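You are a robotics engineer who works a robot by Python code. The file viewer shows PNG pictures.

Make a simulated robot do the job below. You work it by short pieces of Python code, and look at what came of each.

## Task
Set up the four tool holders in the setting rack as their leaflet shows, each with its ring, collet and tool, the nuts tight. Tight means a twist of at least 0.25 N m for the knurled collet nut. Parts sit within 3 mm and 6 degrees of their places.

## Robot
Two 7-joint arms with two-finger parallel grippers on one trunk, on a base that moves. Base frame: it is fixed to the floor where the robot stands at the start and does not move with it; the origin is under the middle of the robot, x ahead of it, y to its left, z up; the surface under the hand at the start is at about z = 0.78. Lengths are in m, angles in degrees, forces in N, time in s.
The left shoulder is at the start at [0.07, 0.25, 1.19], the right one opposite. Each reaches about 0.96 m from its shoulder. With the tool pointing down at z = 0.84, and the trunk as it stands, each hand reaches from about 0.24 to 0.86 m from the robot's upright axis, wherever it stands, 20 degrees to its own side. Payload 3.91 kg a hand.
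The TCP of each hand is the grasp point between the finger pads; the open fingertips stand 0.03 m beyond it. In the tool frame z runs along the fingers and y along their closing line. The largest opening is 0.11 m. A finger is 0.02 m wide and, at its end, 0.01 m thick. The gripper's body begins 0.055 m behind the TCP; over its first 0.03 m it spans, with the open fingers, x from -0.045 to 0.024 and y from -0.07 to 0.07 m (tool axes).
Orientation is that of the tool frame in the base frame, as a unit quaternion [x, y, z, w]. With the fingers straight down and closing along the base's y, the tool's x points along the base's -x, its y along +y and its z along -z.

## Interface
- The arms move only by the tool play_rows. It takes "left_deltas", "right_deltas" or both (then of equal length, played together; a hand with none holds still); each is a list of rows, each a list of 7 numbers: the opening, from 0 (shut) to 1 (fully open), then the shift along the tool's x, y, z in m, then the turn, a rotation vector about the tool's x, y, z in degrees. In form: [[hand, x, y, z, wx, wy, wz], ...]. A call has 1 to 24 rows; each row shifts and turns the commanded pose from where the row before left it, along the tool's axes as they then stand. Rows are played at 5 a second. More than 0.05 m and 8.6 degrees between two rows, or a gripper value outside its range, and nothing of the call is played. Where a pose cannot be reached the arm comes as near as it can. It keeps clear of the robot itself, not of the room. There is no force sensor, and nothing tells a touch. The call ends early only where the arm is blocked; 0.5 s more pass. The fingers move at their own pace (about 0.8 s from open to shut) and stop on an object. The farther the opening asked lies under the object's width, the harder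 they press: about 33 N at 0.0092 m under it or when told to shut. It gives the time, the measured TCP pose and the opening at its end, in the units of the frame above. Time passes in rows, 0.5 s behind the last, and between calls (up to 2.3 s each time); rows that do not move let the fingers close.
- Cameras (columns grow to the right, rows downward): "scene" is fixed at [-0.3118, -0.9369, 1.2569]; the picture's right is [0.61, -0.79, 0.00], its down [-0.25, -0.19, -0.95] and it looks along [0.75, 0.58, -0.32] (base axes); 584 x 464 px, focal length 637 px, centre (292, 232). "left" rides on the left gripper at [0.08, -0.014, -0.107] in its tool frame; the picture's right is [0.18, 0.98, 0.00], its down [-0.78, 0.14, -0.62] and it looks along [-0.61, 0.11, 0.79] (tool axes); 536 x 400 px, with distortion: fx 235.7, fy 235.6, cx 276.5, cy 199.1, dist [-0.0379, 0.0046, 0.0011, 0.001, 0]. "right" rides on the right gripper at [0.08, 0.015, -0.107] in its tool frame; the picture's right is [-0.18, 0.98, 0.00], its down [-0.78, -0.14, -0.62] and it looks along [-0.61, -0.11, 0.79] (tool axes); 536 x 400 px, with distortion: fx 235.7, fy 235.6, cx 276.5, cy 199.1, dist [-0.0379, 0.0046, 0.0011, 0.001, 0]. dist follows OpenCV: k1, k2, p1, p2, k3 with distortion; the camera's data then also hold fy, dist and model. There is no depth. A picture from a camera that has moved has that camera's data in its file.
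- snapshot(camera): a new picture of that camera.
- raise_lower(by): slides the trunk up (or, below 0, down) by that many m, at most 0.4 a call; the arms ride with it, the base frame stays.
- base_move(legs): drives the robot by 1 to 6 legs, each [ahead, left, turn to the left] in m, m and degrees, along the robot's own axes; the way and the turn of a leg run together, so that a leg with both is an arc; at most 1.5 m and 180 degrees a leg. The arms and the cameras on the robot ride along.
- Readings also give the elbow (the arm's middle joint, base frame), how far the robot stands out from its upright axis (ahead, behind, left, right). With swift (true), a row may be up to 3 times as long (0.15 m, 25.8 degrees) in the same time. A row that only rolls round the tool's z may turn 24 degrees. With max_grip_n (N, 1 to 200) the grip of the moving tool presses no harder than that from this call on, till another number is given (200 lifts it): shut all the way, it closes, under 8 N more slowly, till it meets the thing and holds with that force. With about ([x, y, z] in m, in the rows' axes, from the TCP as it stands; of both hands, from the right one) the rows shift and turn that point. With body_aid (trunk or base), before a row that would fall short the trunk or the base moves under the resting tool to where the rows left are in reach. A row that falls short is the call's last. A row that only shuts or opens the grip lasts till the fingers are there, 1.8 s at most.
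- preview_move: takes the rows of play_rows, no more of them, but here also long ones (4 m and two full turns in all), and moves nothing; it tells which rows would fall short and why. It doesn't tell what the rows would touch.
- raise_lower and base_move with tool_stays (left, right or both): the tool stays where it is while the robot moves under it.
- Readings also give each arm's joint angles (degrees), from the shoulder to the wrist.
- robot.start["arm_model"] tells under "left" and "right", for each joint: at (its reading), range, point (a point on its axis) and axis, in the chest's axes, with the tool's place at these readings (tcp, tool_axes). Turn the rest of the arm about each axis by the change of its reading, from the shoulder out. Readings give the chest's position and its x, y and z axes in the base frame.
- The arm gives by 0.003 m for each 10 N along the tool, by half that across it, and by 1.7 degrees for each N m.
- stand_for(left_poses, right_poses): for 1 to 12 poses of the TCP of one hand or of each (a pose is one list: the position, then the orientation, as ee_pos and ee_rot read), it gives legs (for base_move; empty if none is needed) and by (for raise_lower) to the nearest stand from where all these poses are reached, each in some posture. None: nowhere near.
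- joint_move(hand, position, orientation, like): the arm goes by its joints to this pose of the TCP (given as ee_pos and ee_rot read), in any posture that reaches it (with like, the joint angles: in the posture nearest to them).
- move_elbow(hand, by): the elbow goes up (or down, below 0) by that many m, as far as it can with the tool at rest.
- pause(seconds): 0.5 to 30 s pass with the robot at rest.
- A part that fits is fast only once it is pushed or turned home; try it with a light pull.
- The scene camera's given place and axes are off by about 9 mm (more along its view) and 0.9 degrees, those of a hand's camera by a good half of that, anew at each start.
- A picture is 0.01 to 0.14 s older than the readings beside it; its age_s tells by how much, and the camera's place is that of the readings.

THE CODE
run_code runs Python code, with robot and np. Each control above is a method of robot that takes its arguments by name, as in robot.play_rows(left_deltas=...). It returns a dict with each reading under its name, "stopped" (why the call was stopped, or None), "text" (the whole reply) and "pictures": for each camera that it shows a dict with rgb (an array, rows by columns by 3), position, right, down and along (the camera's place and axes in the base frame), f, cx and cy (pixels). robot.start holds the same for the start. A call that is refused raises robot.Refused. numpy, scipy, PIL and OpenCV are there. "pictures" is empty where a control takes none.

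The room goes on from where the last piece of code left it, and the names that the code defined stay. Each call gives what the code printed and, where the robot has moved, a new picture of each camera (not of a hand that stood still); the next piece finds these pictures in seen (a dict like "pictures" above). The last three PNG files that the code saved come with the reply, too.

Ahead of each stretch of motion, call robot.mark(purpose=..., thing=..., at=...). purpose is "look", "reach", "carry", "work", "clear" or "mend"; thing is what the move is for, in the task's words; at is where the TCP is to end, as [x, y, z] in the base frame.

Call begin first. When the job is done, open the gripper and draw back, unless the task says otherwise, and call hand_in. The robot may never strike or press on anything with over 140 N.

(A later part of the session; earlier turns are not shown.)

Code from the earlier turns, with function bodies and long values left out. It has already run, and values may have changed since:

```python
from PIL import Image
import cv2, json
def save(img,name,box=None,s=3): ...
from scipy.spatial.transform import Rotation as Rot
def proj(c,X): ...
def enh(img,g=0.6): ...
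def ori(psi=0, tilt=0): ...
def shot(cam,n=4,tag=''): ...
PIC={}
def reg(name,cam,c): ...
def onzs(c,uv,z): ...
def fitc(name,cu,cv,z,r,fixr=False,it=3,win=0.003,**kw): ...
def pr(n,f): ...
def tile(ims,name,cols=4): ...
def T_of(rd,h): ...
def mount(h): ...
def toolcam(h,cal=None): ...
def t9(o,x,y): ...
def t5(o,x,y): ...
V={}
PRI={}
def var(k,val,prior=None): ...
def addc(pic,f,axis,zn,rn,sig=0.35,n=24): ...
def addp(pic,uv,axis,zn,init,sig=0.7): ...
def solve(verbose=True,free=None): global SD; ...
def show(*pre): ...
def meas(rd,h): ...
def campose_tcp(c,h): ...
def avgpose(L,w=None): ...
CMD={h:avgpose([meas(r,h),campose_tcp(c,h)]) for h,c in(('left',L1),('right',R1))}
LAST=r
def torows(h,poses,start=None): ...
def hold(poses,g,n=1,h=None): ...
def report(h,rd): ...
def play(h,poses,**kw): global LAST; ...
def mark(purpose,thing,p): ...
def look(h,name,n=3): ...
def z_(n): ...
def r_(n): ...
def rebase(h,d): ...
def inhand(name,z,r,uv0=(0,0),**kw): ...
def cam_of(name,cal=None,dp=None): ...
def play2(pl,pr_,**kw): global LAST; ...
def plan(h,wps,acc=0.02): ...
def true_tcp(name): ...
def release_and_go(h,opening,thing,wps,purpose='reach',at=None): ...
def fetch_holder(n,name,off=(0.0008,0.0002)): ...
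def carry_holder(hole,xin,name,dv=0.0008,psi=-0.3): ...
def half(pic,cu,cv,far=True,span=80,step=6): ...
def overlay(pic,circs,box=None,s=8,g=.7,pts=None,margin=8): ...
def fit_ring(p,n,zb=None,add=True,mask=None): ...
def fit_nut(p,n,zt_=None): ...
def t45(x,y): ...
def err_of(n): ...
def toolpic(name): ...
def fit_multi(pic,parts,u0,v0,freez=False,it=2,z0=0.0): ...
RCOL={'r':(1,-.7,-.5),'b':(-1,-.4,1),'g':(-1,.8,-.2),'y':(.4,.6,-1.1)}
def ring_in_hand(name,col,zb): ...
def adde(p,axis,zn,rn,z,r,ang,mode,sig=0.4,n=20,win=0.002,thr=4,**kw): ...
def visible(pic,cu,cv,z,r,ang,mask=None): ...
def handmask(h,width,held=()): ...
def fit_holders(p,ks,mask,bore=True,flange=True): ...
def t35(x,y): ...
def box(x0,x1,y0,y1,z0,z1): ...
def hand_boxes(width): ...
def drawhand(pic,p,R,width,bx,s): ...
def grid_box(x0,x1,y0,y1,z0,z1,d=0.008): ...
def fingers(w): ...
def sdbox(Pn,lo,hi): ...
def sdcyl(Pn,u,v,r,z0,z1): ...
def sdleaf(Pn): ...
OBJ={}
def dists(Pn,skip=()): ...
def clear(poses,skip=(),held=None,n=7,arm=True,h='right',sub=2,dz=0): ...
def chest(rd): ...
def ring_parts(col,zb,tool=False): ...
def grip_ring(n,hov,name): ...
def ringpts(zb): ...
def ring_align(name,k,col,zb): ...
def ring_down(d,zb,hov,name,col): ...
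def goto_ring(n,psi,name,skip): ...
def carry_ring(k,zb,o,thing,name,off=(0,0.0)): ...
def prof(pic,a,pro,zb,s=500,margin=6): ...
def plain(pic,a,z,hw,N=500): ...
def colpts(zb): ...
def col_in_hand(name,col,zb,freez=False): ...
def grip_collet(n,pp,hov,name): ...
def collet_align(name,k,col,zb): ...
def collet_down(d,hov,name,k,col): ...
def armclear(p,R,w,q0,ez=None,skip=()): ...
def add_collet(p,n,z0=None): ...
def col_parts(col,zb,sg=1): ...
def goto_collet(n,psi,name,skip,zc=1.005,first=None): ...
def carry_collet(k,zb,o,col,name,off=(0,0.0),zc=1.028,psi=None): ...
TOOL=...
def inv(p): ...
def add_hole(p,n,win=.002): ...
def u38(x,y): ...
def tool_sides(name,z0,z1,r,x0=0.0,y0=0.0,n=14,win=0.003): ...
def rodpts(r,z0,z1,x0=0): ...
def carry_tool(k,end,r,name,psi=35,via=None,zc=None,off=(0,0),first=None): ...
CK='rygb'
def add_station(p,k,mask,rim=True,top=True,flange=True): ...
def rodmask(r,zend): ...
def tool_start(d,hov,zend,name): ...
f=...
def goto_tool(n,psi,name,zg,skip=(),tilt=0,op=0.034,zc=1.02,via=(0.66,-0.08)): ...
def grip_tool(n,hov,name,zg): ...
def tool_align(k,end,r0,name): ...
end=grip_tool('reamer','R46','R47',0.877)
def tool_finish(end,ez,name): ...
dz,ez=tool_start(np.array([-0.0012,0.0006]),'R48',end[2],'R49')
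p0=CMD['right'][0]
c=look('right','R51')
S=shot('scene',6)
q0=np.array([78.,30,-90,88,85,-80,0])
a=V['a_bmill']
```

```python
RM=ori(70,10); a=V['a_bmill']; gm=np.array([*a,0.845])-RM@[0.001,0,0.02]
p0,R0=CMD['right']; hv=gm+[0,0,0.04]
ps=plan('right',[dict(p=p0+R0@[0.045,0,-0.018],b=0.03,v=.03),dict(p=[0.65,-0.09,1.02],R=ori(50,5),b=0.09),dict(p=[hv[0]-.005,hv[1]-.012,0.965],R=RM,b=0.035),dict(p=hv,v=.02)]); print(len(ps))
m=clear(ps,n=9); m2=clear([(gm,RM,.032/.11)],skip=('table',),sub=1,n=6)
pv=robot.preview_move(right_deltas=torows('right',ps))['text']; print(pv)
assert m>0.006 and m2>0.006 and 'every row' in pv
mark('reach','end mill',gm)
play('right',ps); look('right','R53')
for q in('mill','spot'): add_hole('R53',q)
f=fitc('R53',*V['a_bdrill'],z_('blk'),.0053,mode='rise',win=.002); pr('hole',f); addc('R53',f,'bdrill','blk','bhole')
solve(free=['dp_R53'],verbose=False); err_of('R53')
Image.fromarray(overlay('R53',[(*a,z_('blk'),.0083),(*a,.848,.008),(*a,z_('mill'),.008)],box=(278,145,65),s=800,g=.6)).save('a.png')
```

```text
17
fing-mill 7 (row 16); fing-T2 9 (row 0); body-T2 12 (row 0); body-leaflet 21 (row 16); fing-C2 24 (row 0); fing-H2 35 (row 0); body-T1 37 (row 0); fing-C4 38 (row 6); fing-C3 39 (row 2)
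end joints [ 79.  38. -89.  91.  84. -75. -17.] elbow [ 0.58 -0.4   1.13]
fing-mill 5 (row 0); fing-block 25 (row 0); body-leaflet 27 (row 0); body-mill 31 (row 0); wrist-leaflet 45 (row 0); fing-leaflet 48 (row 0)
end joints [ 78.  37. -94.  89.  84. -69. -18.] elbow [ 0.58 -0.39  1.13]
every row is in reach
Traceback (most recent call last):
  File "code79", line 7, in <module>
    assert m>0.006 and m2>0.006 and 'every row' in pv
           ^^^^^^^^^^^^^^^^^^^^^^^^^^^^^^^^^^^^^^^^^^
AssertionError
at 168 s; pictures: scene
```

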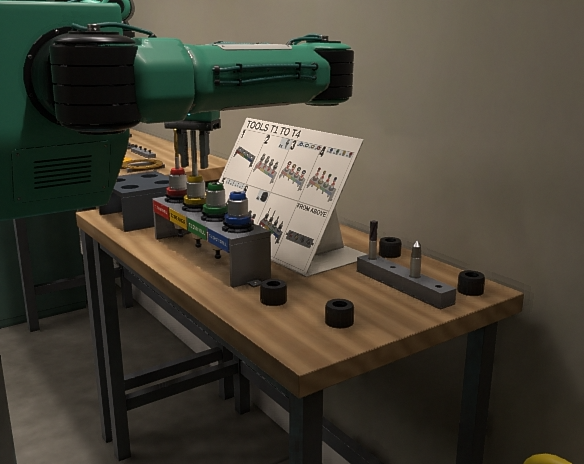

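```python
for n in('mill','spot'): OBJ[n]=(*V['a_b'+n],TOOL[n]['r']+.0005,.779,z_(n)+.001)
m=clear(ps,n=4); m2=clear([(gm,RM,.036/.11)],skip=('table',),sub=1,n=4)
assert m>0.006 and m2>0.006
mark('reach','end mill',gm)
play('right',ps); look('right','R53')
for q in('mill','spot'): add_hole('R53',q)
f=fitc('R53',*V['a_bdrill'],z_('blk'),.0053,mode='rise',win=.002); pr('hole',f); addc('R53',f,'bdrill','blk','bhole')
solve(free=['dp_R53'],verbose=False); err_of('R53')
Image.fromarray(overlay('R53',[(*a,z_('blk'),.0083),(*a,.848,.008),(*a,z_('mill'),.008)],box=(278,145,65),s=800,g=.6)).save('a.png')
```

```text
fing-mill 9 (row 16); fing-T2 9 (row 0); body-T2 12 (row 0); body-leaflet 21 (row 16)
end joints [ 79.  38. -89.  91.  84. -75. -17.] elbow [ 0.58 -0.4   1.13]
fing-mill 10 (row 0); fing-block 25 (row 0); body-leaflet 27 (row 0); body-mill 32 (row 0)
end joints [ 78.  37. -94.  89.  84. -69. -18.] elbow [ 0.58 -0.39  1.13]
right t 171.9 at [ 0.8288 -0.0846  0.902 ] err mm [ 2.  -0.2 -2.9] deg [-0.13 -0.09 -0.03] width 0.0366 q [79.7, 38.5, -89.9, 91.5, 84.5, -74.2, -17.0] elbow [ 0.58 -0.4   1.13] 
R53 camera-derived TCP minus command, mm [ 2.8  0.3 -1.9] [-0.04  0.06  0.06]
hole 0.8268 -0.1413 z 0.8127 r 0.0056 n 60 rms 0.05
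R53 true [ 0.8295 -0.0851  0.9025] err [ 2.7 -0.7 -2.3] [-0.14 -0.04  0.07]
at 172 s; pictures: scene, right, a.png
```

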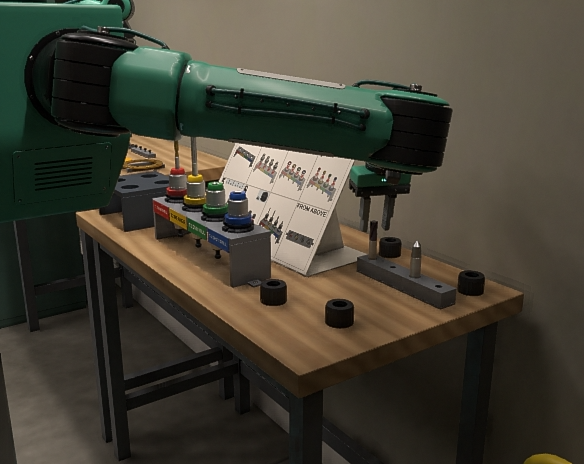

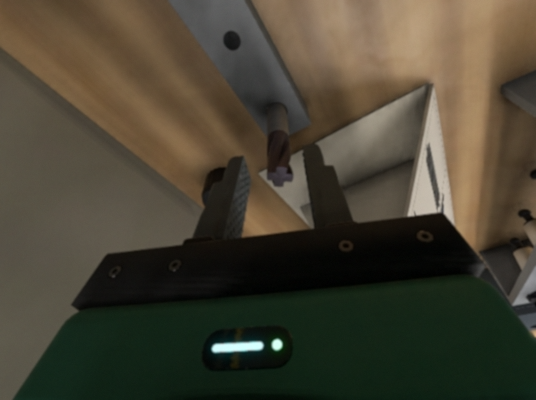

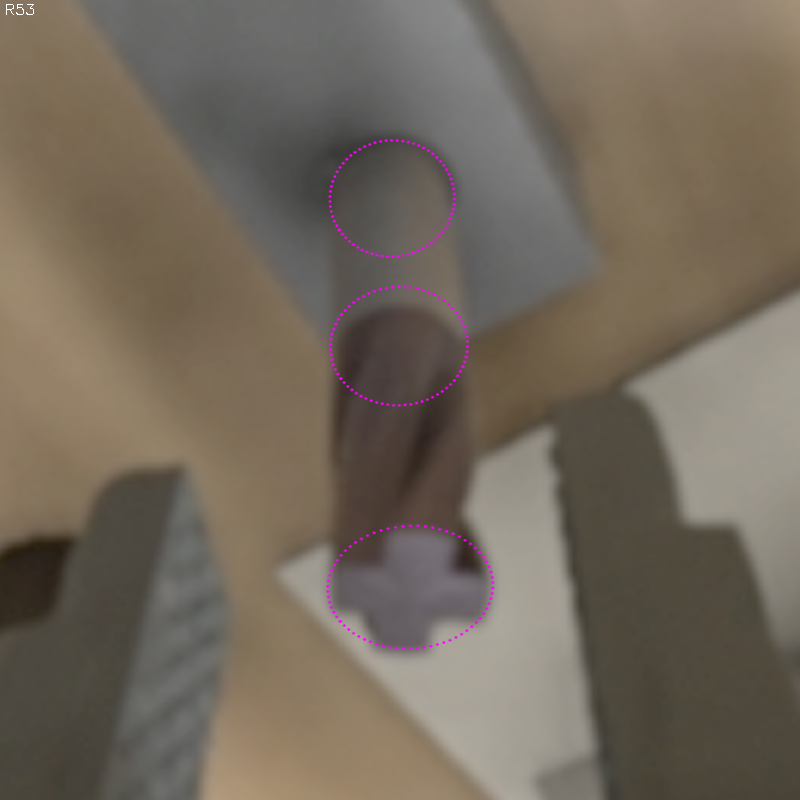

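```python
ps=plan('right',[dict(p=gm-[0.0019,-0.0003,-0.0012],v=0.014,g=0.028)]); play('right',ps); look('right','R54')
def loc_block(name):
    for q in('mill','spot'):
        if q in OBJ: add_hole(name,q)
    for q in TOOL:
        if q not in OBJ and len(visible(name,*V['a_b'+q],z_('blk'),.006,np.arange(0,360,30),handmask('right',LAST['right_gripper_width'])))==12:
            f=fitc(name,*V['a_b'+q],z_('blk'),TOOL[q]['r']+.0005,mode='rise',win=.002)
            if f: addc(name,f,'b'+q,'blk','bhole'+q); PRI['r_bhole'+q]=(np.array([TOOL[q]['r']+.0005]),np.array([.0002]))
    solve(free=['dp_'+name],verbose=False); err_of(name)
loc_block('R54'); p,R=true_tcp('R54'); off=R.T@(np.array([*a,0.845])-p); print('mill in the tool frame',off*1000)
dy=off[1]+0.0003
ps=plan('right',[dict(p=CMD['right'][0]+RM[:,1]*dy,v=0.003)]) if abs(dy)>0.0007 else []
ps=hold(ps,0.008,1,'right'); play('right',ps); look('right','R55'); loc_block('R55'); OBJ.pop('mill')
p,R=true_tcp('R55'); end=R.T@(np.array([*a,0.7828])-p); ax=R.T@[0,0,1.]; print('end',end*1000,ax)
Image.fromarray(overlay('R55',[(*a,z_('blk'),.0083),(*a,.852,.008),(*a,z_('mill'),.008)],box=(278,175,65),s=800,g=.6)).save('a.png')
```

```text
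right t 173.2 at [ 0.8266 -0.0836  0.8651] err mm [ 1.7  0.5 -1. ] deg [0.19 0.05 0.09] width 0.0281 q [76.4, 38.1, -90.6, 90.4, 82.2, -71.2, -17.4] elbow [ 0.58 -0.4   1.12] 
R54 camera-derived TCP minus command, mm [ 2.1 -0.5 -0.8] [0.11 0.09 0.01]
R54 true [ 0.827  -0.0853  0.8656] err [ 2.1 -1.1 -0.5] [0.11 0.05 0.06]
mill in the tool frame [ 0.453   0.438  20.8022]
right t 174.1 at [ 0.8253 -0.0833  0.8634] err mm [ 1.1  0.6 -2.7] deg [ 0.03  0.06 -0.02] width 0.0154 q [76.3, 38.0, -90.6, 90.2, 82.2, -71.4, -17.4] elbow [ 0.58 -0.4   1.11] 
R55 camera-derived TCP minus command, mm [ 3.2 -0.3 -0.9] [ 0.05  0.19 -0.  ]
R55 true [ 0.8271 -0.0846  0.8644] err [ 2.8 -0.8 -1.6] [-0.01  0.09  0.03]
end [11.553   0.1581 80.8538] [-0.173   0.0014 -0.9849]
at 174 s; pictures: scene, right, a.png
```

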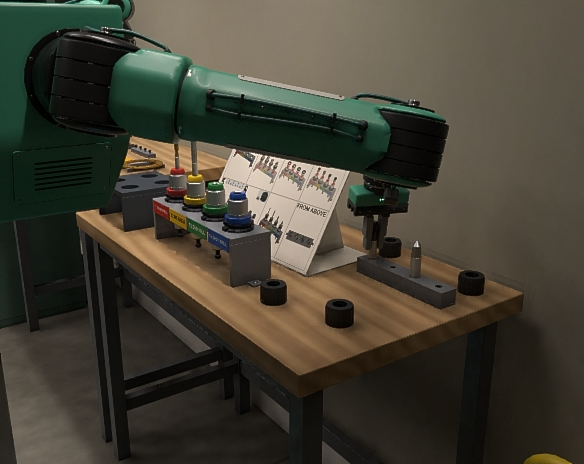

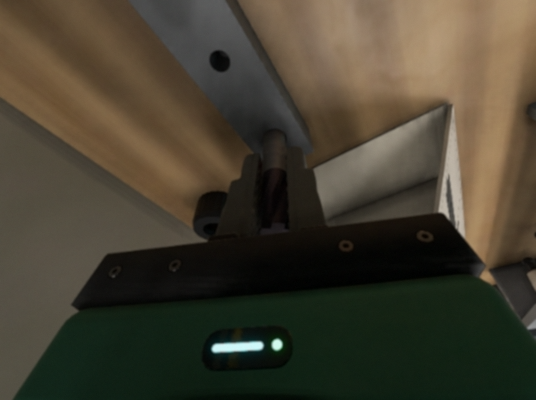

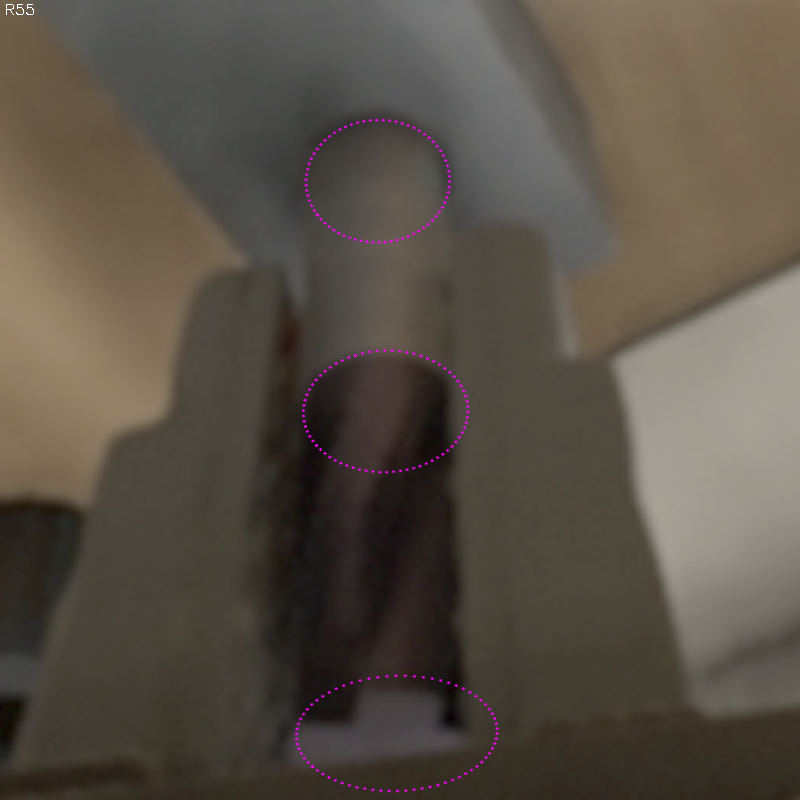

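```python
RV=np.eye(3)
def toolpic(name):
    h,c=PIC[name]; tc=toolcam(h); tc['rgb']=c['rgb']
    for k in('position','right','down','along'): tc[k]=RV.T@tc[k]
    PIC['_t']=('_tool',tc); return '_t'
RV=Rot.from_euler('y',10,degrees=True).as_matrix(); endv=RV.T@end; print(endv)
def rodpts_v(r,endv):
    a=np.radians(np.arange(0,360,45)); return (2*r,np.array([[endv[0]+r*np.cos(t),r*np.sin(t),z] for t in a for z in np.linspace(.03,endv[2],10)])@RV.T)
p0=CMD['right'][0]; R=ori(55,10); tg=np.array([*(V['a_h3']+V['a_C3'])/2,0.9533+0.006])-R@end
ps=plan('right',[dict(p=p0+[0,0,0.034],v=0.012),dict(p=p0+[0,-0.002,0.075],b=0.025),dict(p=[0.70,-0.10,tg[2]+.02],b=0.08),dict(p=tg+[0,0,.027],R=R,b=0.018),dict(p=tg,v=0.008)]); print(len(ps))
m=clear(ps[:-2],skip=('table','block'),held=rodpts_v(.008,endv),n=9)
pv=robot.preview_move(right_deltas=torows('right',ps))['text']; print(pv)
assert m>0.012 and 'every row' in pv
mark('carry','end mill',tg-[0,0,0.047])
play('right',ps); look('right','R56',6)
def tool_align(k,endv,r0,name):
    a=np.radians(np.arange(0,360,15)); mk=handmask('right',2*r0).astype(np.uint8)
    Xs=np.array([[endv[0]+r0*np.cos(t),r0*np.sin(t),z] for t in a for z in(-.02,endv[2])])@RV.T
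    cv2.fillConvexPoly(mk,cv2.convexHull(proj(toolcam('right'),Xs).astype(np.float32)).astype(np.int32),1); mk=cv2.dilate(mk,np.ones((4,4),np.uint8))>0
    for it in range(2):
        EE={j:add_station(name,j,mk,top=j>=k) for j in range(max(1,k-1),min(4,k+1)+1)}
        solve(free=['dp_'+name]+(['a_C%d'%k] if it else []),verbose=it==1)
    err_of(name); p,R=true_tcp(name)
    o,pts_=tool_sides(name,.04,endv[2]-.012,r0,x0=endv[0],n=8,win=.0015); print((o*[1000,1000,1000,1,1]).round(1))
    ok=(o[:,3]>12)&(o[:,4]>12)&(np.abs(o[:,2]-r0)<.0005); ey=np.median(o[ok,1]) if ok.sum()>1 else -0.0003
    e_=p+R@RV@[endv[0],ey,endv[2]]; pp,info,E2=fit_multi(name,[(.9533,r_('colT'),visible(name,*V['a_C%d'%k],.9533,.0142,half(name,*V['a_C%d'%k],span=88,step=4),mk),-np.array(RCOL[CK[k-1]]))],*V['a_C%d'%k])
    print('end',e_,'y',ey,'to holder axis',(V['a_h%d'%k]-e_[:2])*1000,'to collet',(V['a_C%d'%k]-e_[:2])*1000,'direct',(pp[:2]-e_[:2])*1000,info)
    S=shot('scene',6); reg('S_','scene',S); uv=proj(cam_of('S_'),e_)[0]; u2=proj(cam_of(name),e_)[0]
    Image.fromarray(np.hstack([overlay('S_',[],box=(*uv,25),s=700,g=.6),overlay(name,[(*e_,r0),(*V['a_h%d'%k],.9533,.0142),(*V['a_h%d'%k],.9533,r0+.0012)],box=(u2[0],u2[1]-5,40),s=700,g=.6,pts=EE[k])])).save('a.png')
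    return e_
e_=tool_align(3,endv,.008,'R56')
```

```text
[-0.0027  0.0002  0.0816]
18
body-leaflet 20 (row 2); held-C3 22 (row 15); held-H3 33 (row 15); held-C4 34 (row 12); fing-leaflet 42 (row 4); held-H4 44 (row 11); wrist-leaflet 45 (row 0); held-leafbase 50 (row 0); held-leaflet 55 (row 5)
end joints [ 95.  13. -86. 117.  89. -86.  50.] elbow [ 0.65 -0.24  1.23]
every row is in reach
right t 178.2 at [0.5962 0.1515 1.0394] err mm [ 0.1  0.3 -1.5] deg [-0.19  0.08  0.01] width 0.0154 q [93.2, 13.4, -87.6, 118.4, 86.3, -85.0, 50.6] elbow [ 0.65 -0.24  1.22] 
R56 camera-derived TCP minus command, mm [ 1.  -0.5 -0.5] [-0.11  0.   -0.02]
median residuals {'R33': 0.3, 'R36': 0.49, 'R42': 0.47, 'R48': 0.47, 'R56': 0.54}
R56 true [0.5961 0.1499 1.0393] err [-0.  -1.3 -1.6] [-0.14  0.06 -0.07]
[[40.  -0.3  7.8 39.7 44.4]
 [44.2 -0.4  7.7 56.4 57.1]
 [48.5 -0.3  7.9 74.6 44.2]
 [52.7 -0.3  7.9 73.1 37.6]
 [56.9 -0.4  7.9 65.9 34.7]
 [61.2 -0.4  7.9 64.  29.9]
 [65.4 -0.4  7.9 57.9 11.7]
 [69.6 -0.5  8.1 45.7 13.1]]
end [0.5978 0.1517 0.9577] y -0.00038437499999999843 to holder axis [-0.0092  2.2525] to collet [-0.6463  1.4017] direct [-0.008   2.1016] [(21, 0.14)]
at 178 s; pictures: scene, right, a.png
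```

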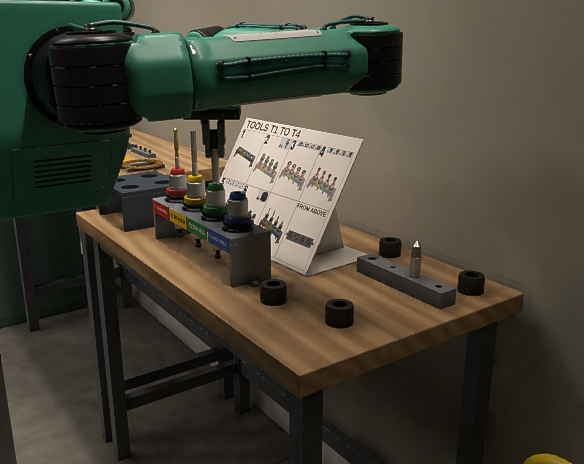

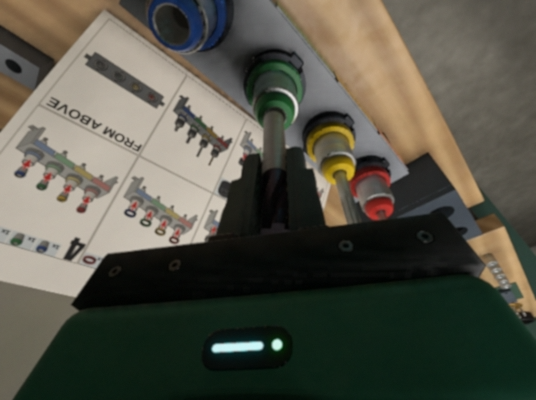

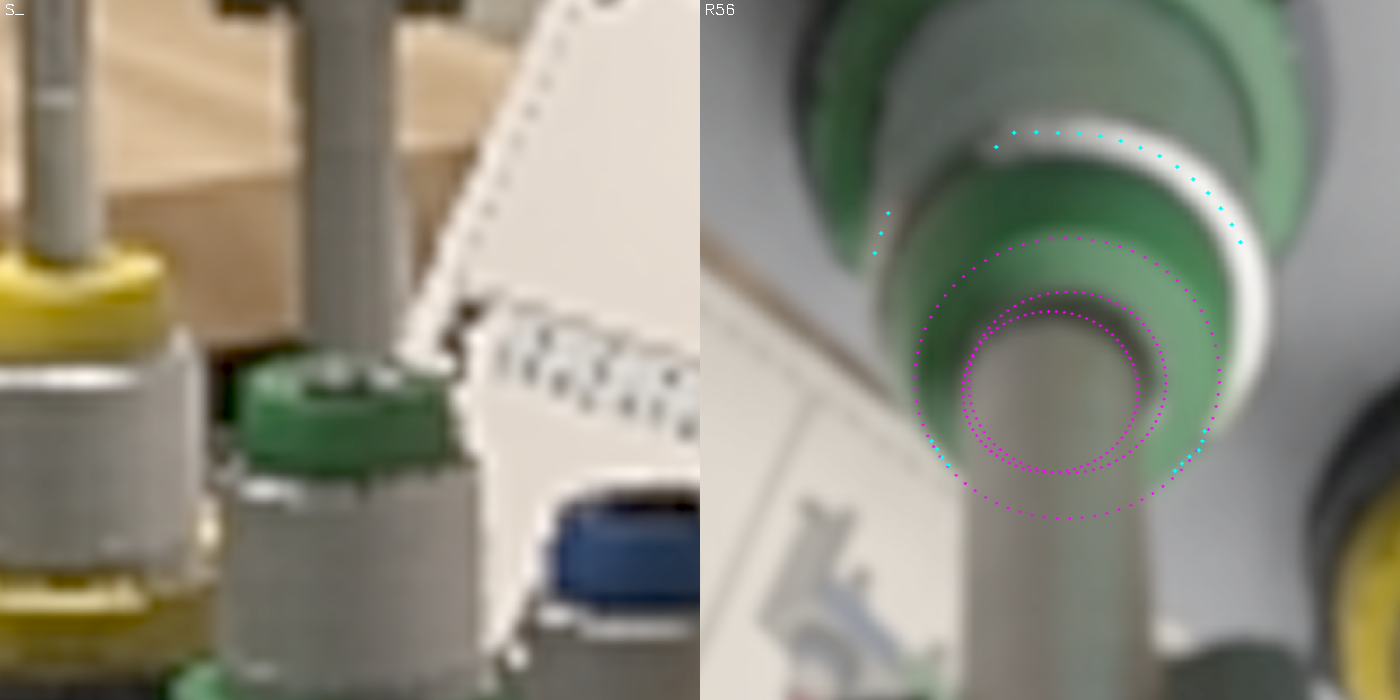

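```python
def tool_finish(zend,ez,name):
    p0=CMD['right'][0]; ze=0.9125+zend-ez-0.002
    ps=plan('right',[dict(p=[*p0[:2],ze+0.006],v=0.009),dict(p=[*p0[:2],ze],v=0.003)]); print(len(ps))
    play('right',ps); c=look('right',name); print('held back mm',(c['tcp'][0][2]-CMD['right'][0][2]-ez)*1000,'end at',c['tcp'][0][2]-zend)
    Image.fromarray(overlay(name,[],box=(278,160,65),s=700,g=.6)).save('b.png')
    S=shot('scene',4); save(enh(S['rgb'],.7),'c.png',(140,110,280,250),6)
dz,ez=tool_start(np.array([-0.0002,0.0017]),'R56',endv[2],'R57')
if dz<0.0017: tool_finish(endv[2],ez,'R58')
```

```text
5
right t 179.5 at [0.5972 0.1525 1.0292] err mm [ 1.3 -0.4 -1.3] deg [-0.19  0.08  0.01] width 0.0154 q [92.4, 13.1, -88.5, 118.2, 85.1, -84.4, 50.7] elbow [ 0.65 -0.24  1.21] 
R57 camera-derived TCP minus command, mm [ 1.2 -1.1 -0.4] [-0.2  -0.05  0.04]
held back mm 0.7123432283033804
6
right t 180.9 at [0.5956 0.1544 0.9937] err mm [-0.3  1.5 -0. ] deg [-0.12 -0.01  0.01] width 0.0154 q [89.3, 13.0, -91.5, 118.2, 80.7, -82.5, 51.0] elbow [ 0.66 -0.24  1.19] 
R58 camera-derived TCP minus command, mm [0.6 0.4 1.2] [-0.04 -0.03  0.07]
held back mm 2.1969971196335036 end at 0.9126969971196335
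at 181 s; pictures: scene, right, a.png, b.png, c.png
```

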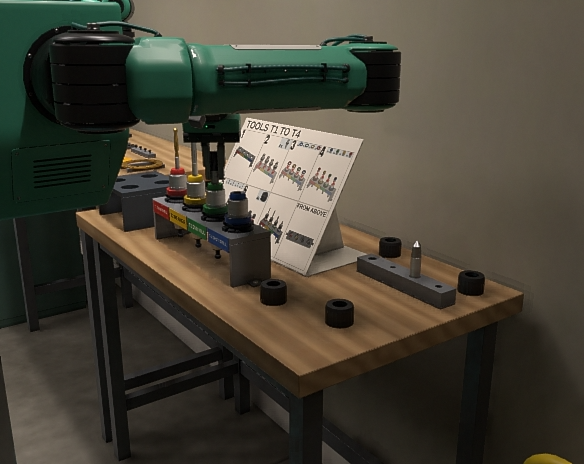

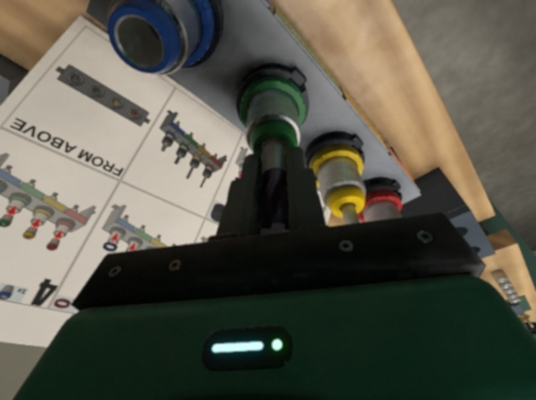

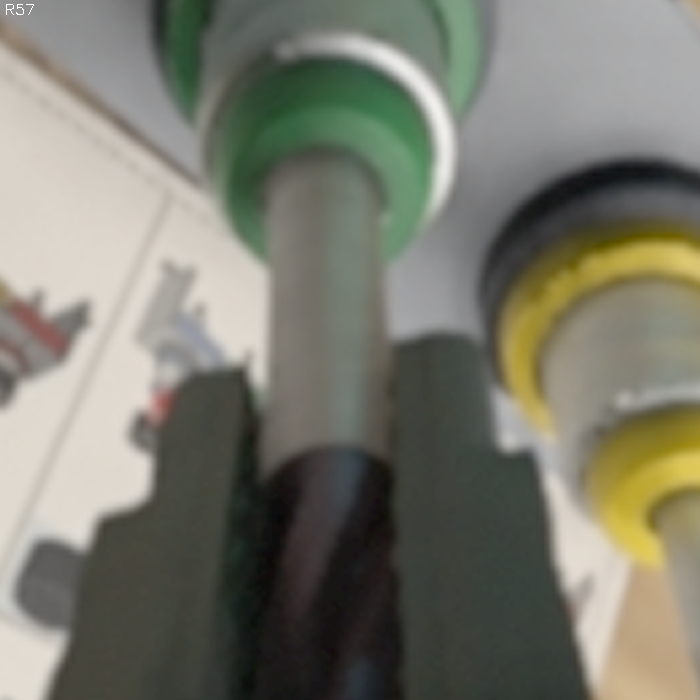

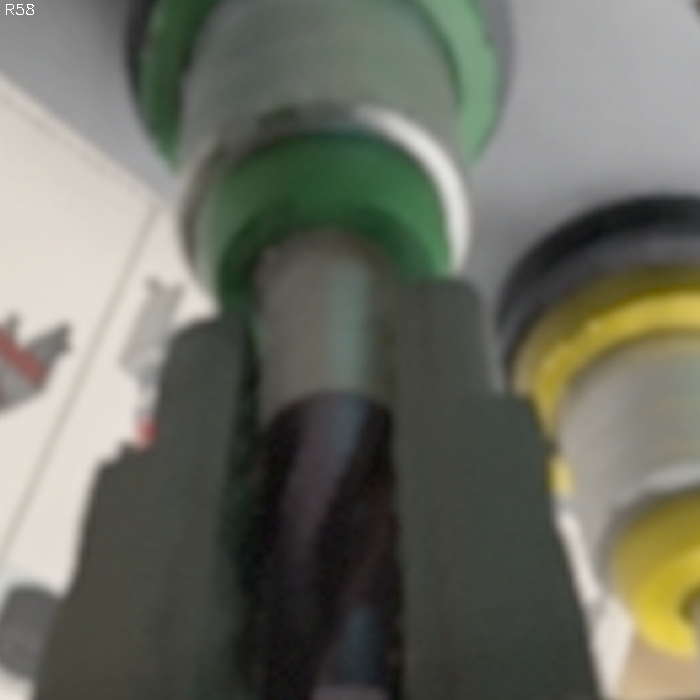

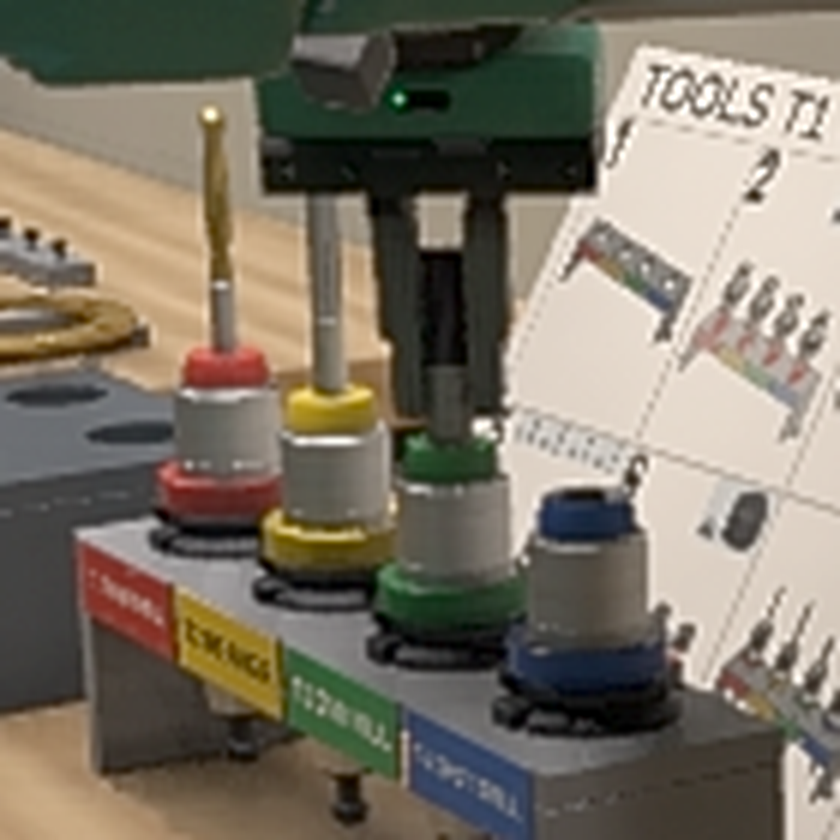

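```python
p0=CMD['right'][0]; RV=np.eye(3)
mark('clear','end mill',p0+[-0.03,-0.04,0.02]); play('right',hold([],0.04,1,'right'))
OBJ['T3']=(*V['a_h3'],.0085,.93,1.021)
goto_tool('spot',35,'R59',0.866,op=0.04)
```

```text
right t 181.6 at [0.5966 0.1536 0.9915] err mm [ 0.7  0.8 -2.2] deg [-0.1   0.15  0.02] width 0.0402 q [89.1, 13.0, -91.7, 118.1, 80.5, -82.4, 51.0] elbow [ 0.65 -0.24  1.19] 
17
fing-spot 10 (row 15); fing-T3 11 (row 0); fing-C3 14 (row 0); fing-C4 21 (row 2); fing-H3 23 (row 0); fing-H4 32 (row 1); body-T3 33 (row 0); body-T2 51 (row 0); fing-block 52 (row 16)
end joints [ 82.  46. -95.  88.  85. -79.   9.] elbow [ 0.55 -0.44  1.15]
fing-spot 10 (row 0); fing-block 27 (row 0); body-spot 44 (row 0); fing-nutC 57 (row 0); wrist-spot 76 (row 0); cam-spot 108 (row 0)
end joints [ 81.  45. -97.  87.  84. -76.   8.] elbow [ 0.55 -0.43  1.15]
every row is in reach
right t 185.5 at [ 0.8284 -0.2005  0.8877] err mm [ 1.3  1.4 -2.8] deg [0.15 0.2  0.16] width 0.0402 q [82.1, 45.8, -95.5, 88.9, 84.7, -78.7, 8.9] elbow [ 0.55 -0.44  1.15] 
R59 camera-derived TCP minus command, mm [ 1.4  0.3 -1.8] [0.11 0.22 0.17]
R59 true [ 0.8279 -0.2012  0.888 ] err [ 0.9  0.7 -2.5] [0.12 0.24 0.17]
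at 185 s; pictures: scene, right, a.png
```

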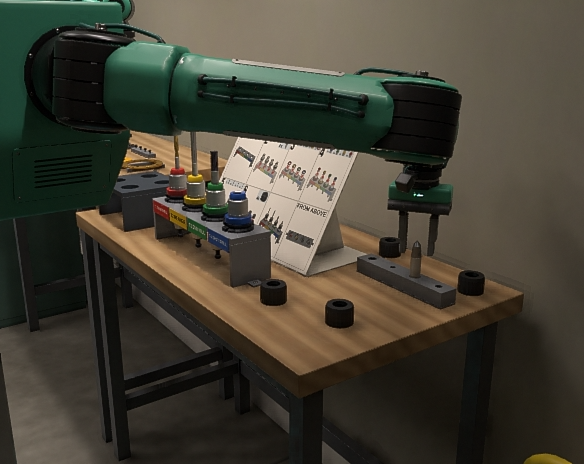

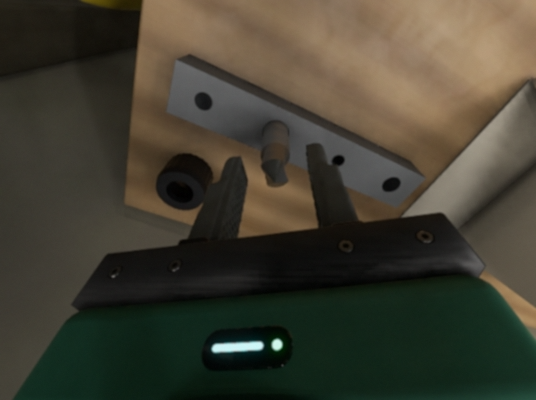

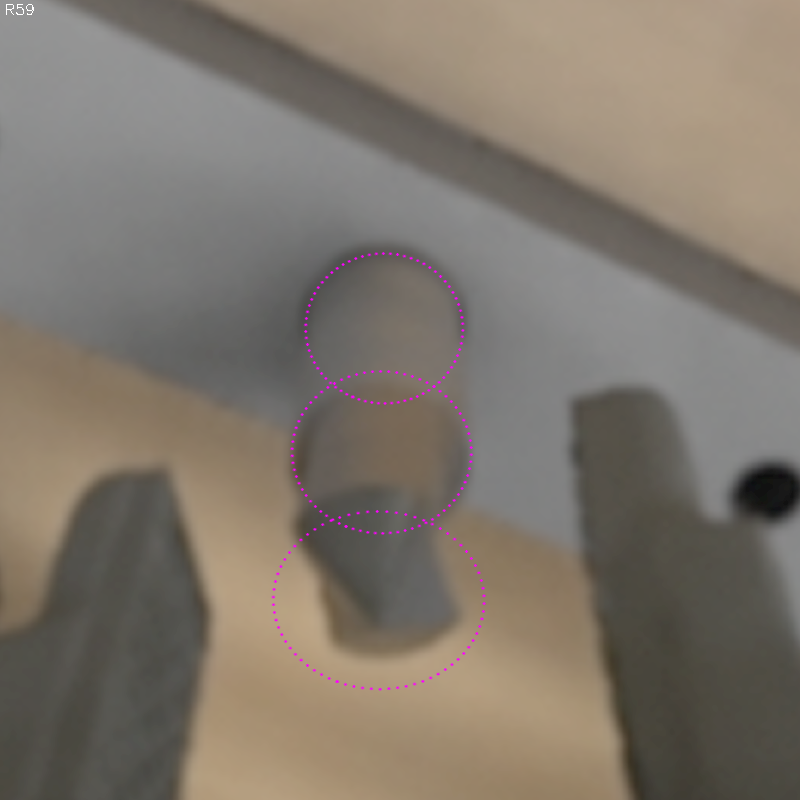

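```python
end=grip_tool('spot','R59','R60',0.861)
p0=CMD['right'][0]; mark('carry','spot drill',[*V['a_h4'],0.99])
carry_tool(4,end,.010,'R61',first=[dict(p=p0+[0,0,0.035],v=0.012)],via=(0.68,-0.08),off=(-0.0005,0.0003))
e_=tool_align(4,end,.010,'R61')
```

```text
right t 187.2 at [ 0.8266 -0.2025  0.861 ] err mm [ 0.6 -0.1 -1. ] deg [-0.36 -0.05  0.16] width 0.0193 q [79.7, 45.2, -96.0, 87.7, 82.7, -76.5, 8.9] elbow [ 0.55 -0.44  1.14] 
R60 camera-derived TCP minus command, mm [ 1.4 -0.2 -0.6] [-0.36 -0.12  0.14]
R60 true [ 0.8267 -0.202   0.8611] err [ 0.7  0.3 -0.9] [-0.34 -0.07  0.16]
end in the tool frame [-0.5771  0.3507 78.307 ]
19
held-C4 21 (row 16); held-H4 32 (row 16); fing-T3 61 (row 16); fing-nutC 67 (row 0); held-C3 68 (row 16); held-F4 68 (row 16); held-H3 69 (row 16)
end joints [ 96.  23. -89. 121.  97. -90.  63.] elbow [ 0.63 -0.31  1.24]
every row is in reach
right t 191.4 at [0.5972 0.0648 1.0348] err mm [ 0.3  1.4 -1.8] deg [-0.1   0.21  0.16] width 0.0193 q [96.8, 23.3, -90.8, 122.2, 96.3, -88.2, 63.8] elbow [ 0.63 -0.31  1.23] 
R61 camera-derived TCP minus command, mm [-0.5 -1.2 -1.6] [-0.    0.19  0.16]
median residuals {'R37': 0.31, 'R56': 0.51, 'R61': 0.64}
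R61 true [0.5965 0.0638 1.0337] err [-0.4  0.4 -2.9] [-0.1   0.19  0.22]
[[40.  -0.9  9.8 70.6 14.8]
 [43.8 -0.8 10.  72.5 22.6]
 [47.5 -0.8 10.  72.4 20.6]
 [51.3 -0.5 10.2 56.9 25.3]
 [55.  -0.7 10.2 55.5 34.3]
 [58.8 -0.7 10.5 24.  30.2]
 [62.5  0.2 11.1 18.5 38.3]
 [66.3  0.2 11.3 26.6 22.4]]
end [0.5971 0.0634 0.9554] y -0.000727343750000001 to holder axis [0.5591 0.2733] to collet [-1.0523 -0.4677] direct [0.5313 0.4274] [(14, 0.08)]
at 191 s; pictures: scene, right, b.png, a.png
```

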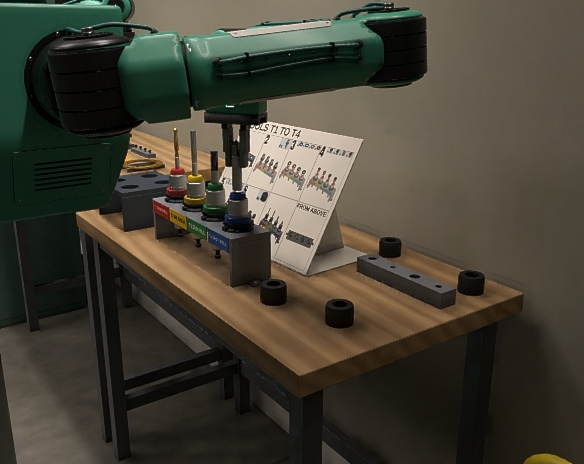

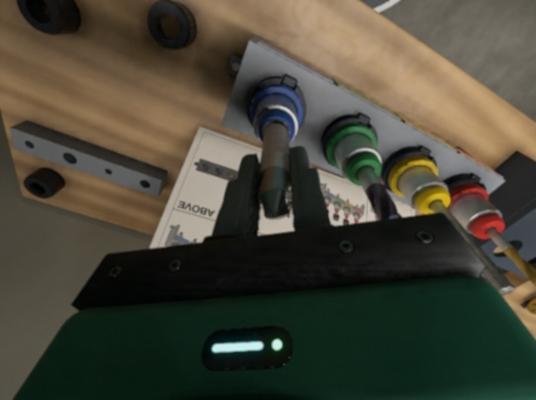

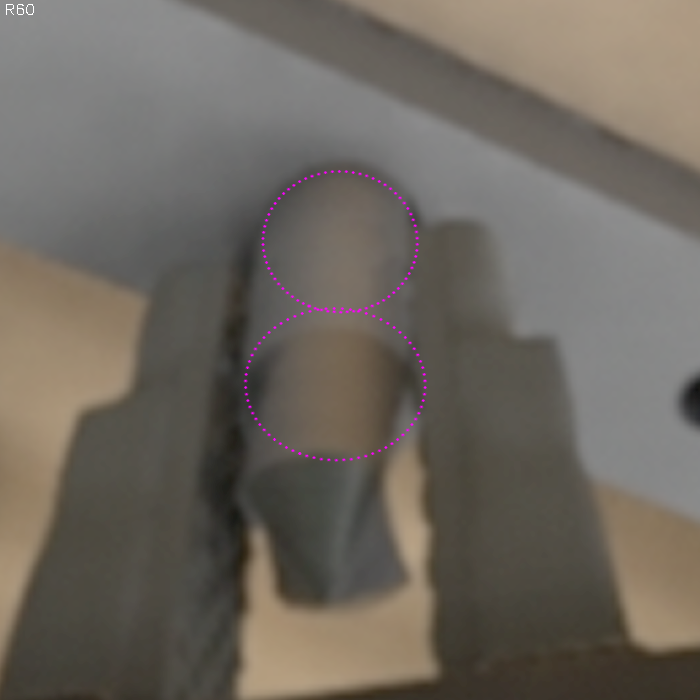

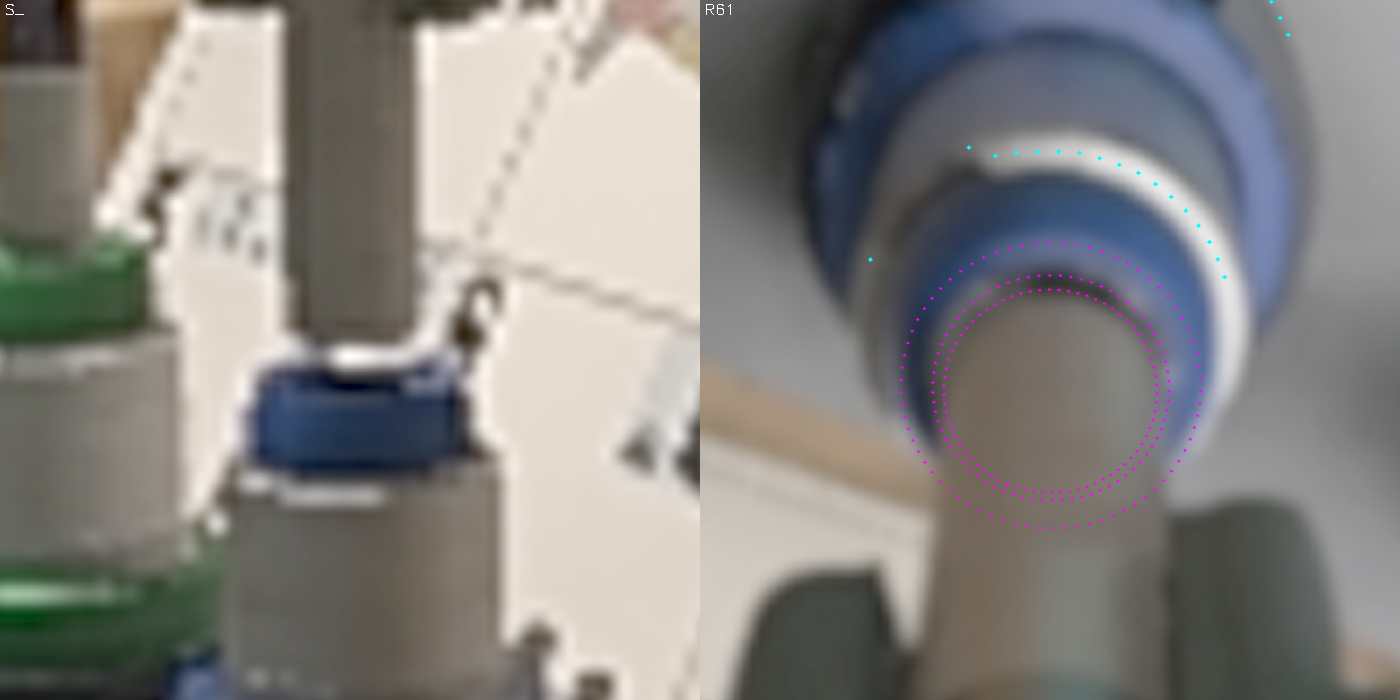

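```python
dz,ez=tool_start(np.array([0.0002,0.0002]),'R61',end[2],'R62')
if dz<0.0025: tool_finish(end[2],-0.0015,'R63')
```

```text
4
right t 192.5 at [0.5981 0.0634 1.0285] err mm [ 0.9 -0.2 -0. ] deg [-0.1   0.21  0.16] width 0.0193 q [96.2, 23.2, -91.4, 122.1, 95.4, -87.9, 63.9] elbow [ 0.63 -0.31  1.23] 
R62 camera-derived TCP minus command, mm [ 2.1 -0.8  0.3] [-0.06  0.15  0.2 ]
held back mm 3.0289364808240293
at 193 s; pictures: scene, right, a.png
```

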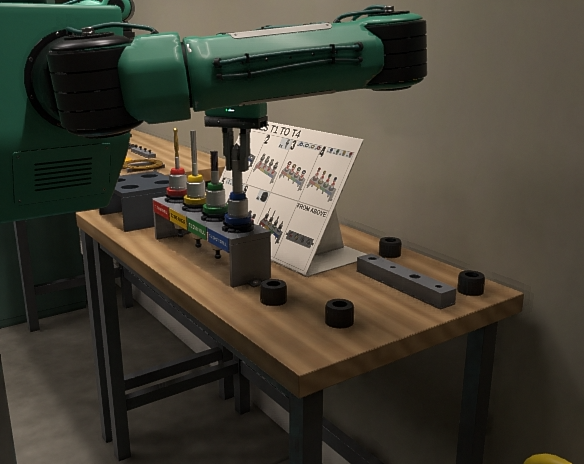

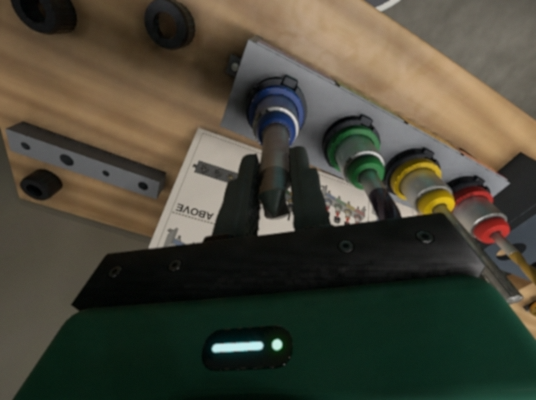

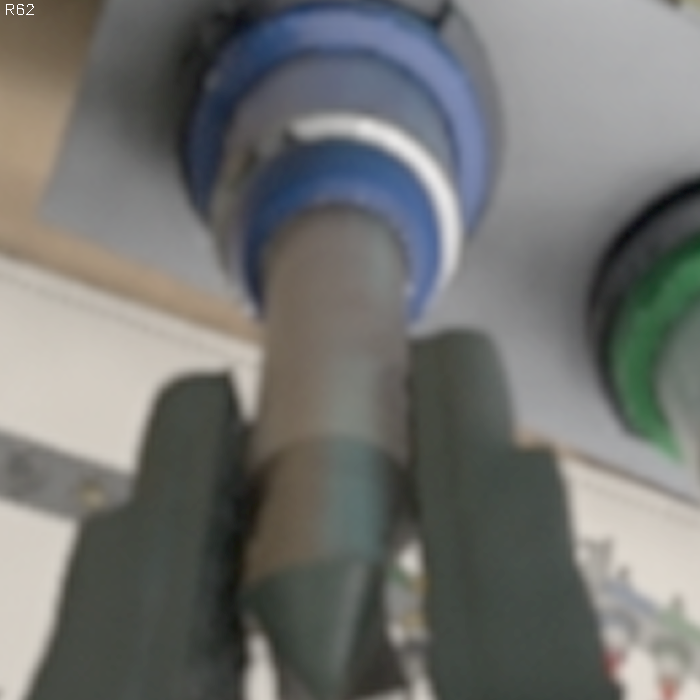

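```python
p0=CMD['right'][0]; z0=PIC['R62'][1]['tcp'][0][2]
play('right',plan('right',[dict(p=p0+[-0.0003,0,-0.004],v=0.0025)])); c=look('right','R62b'); moved=z0-c['tcp'][0][2]; print('moved',moved)
Image.fromarray(overlay('R62b',[],box=(278,150,65),s=700,g=.6)).save('a.png')
if moved>0.003: tool_finish(end[2],-0.0012,'R63')
```

```text
right t 193.2 at [0.5976 0.0656 1.0245] err mm [ 0.8  2.  -0. ] deg [-0.2   0.15  0.16] width 0.0193 q [95.8, 23.0, -91.8, 122.1, 94.9, -87.7, 63.9] elbow [ 0.64 -0.31  1.23] 
R62b camera-derived TCP minus command, mm [ 1.3  0.4 -0.2] [-0.09  0.35  0.18]
moved 0.004237313763148176
6
right t 194.6 at [0.5979 0.0633 0.9888] err mm [ 1.1 -0.3 -1.2] deg [-0.2   0.15  0.16] width 0.0193 q [92.8, 22.9, -94.4, 122.2, 90.4, -85.8, 64.2] elbow [ 0.63 -0.3   1.21] 
R63 camera-derived TCP minus command, mm [ 1.2  1.5 -0.1] [-0.13  0.21  0.2 ]
held back mm 0.5661400453525133 end at 0.9110661400453526
at 195 s; pictures: scene, right, a.png, b.png, c.png
```

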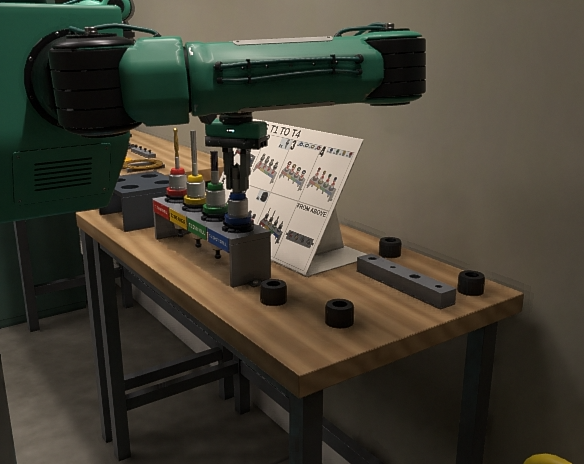

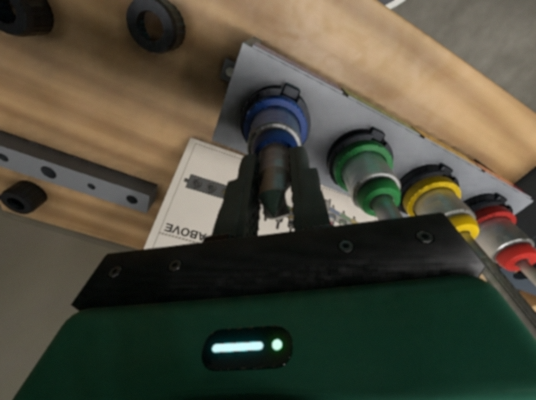

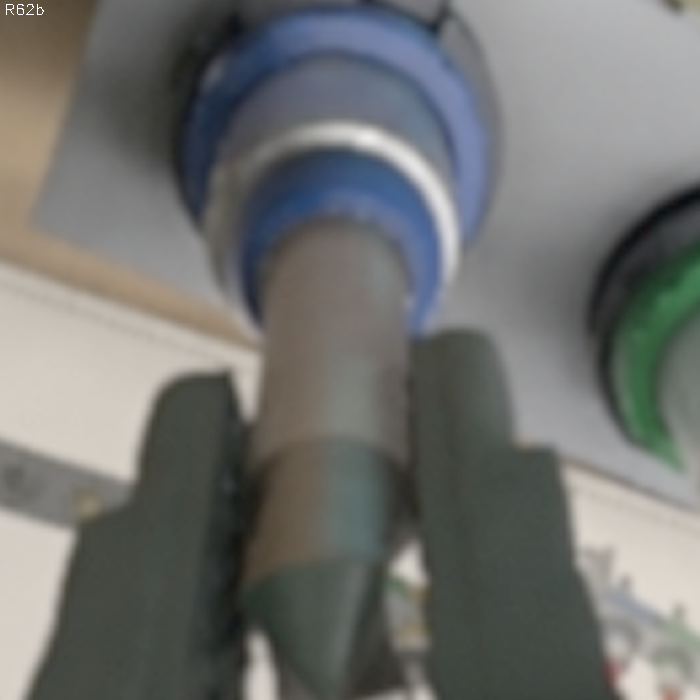

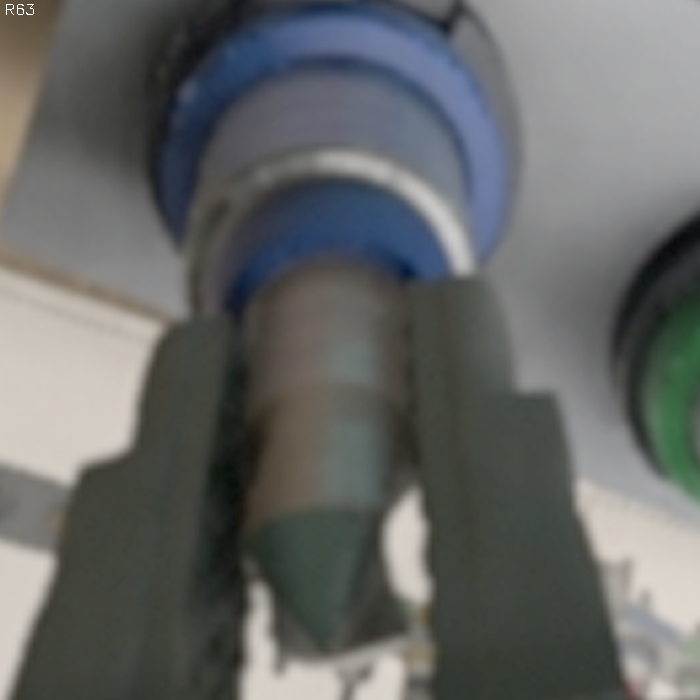

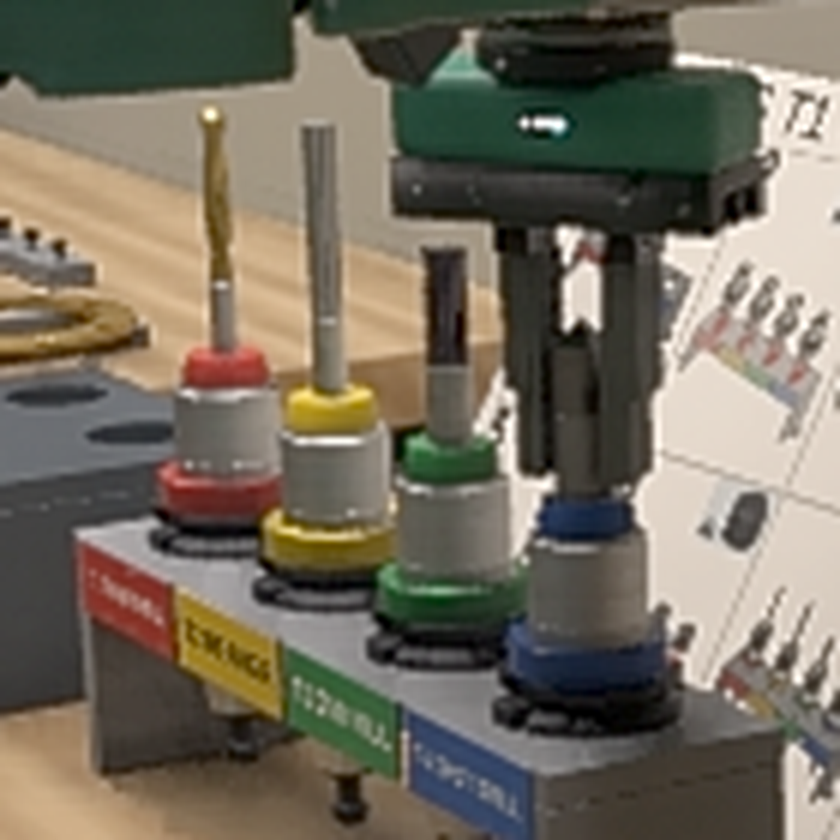

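```python
import inspect
print(list(PIC.keys()))
c=shot('scene',3); save(c['rgb'],'sc.png',s=2)
```

```text
['S0', 'R0', 'L0', 'L1', 'R1', 'L2', 'L3', '_t', 'L4', 'R2', 'S4', 'L5', 'L6', 'L7', 'L8', 'L9', 'L10', 'L11', 'L12', 'R3', 'L13', 'S5', 'R3b', 'R4', 'R5', 'R6', 'S6', 'R7', 'R8', 'S7', 'L14', 'R9', 'R10', 'R11', 'R12', 'R13', 'R14', 'R15', 'R16', 'R17', 'R18', 'R19', 'R20', 'R21', 'S8', 'R22', 'R23', 'R24', 'R25a', 'R25', 'R26', 'R27', 'R28', 'S9', 'R29a', 'R29', 'R30', 'R31', 'R32', 'R33a', 'R33', 'R34', 'R35', 'R36', 'R37a', 'R37', 'S10', 'R38', 'R38i', 'R9i', 'R18i', 'R2i', 'R37i', 'R39', 'R39i', 'R40', 'R40i', 'R41', 'S11', 'R42', 'S12', 'R43', 'R44', 'R45', 'R46', 'R46i', 'R47', 'R47i', 'R48', 'S_', 'R49', 'R50', 'R51', 'R52', 'S13', 'R53', 'R53i', 'R54', 'R54i', 'R55', 'R55i', 'R56', 'R57', 'R58', 'R59', 'R59i', 'R60', 'R60i', 'R61', 'R62', 'R62b', 'R63']
at 195 s; pictures: sc.png
```

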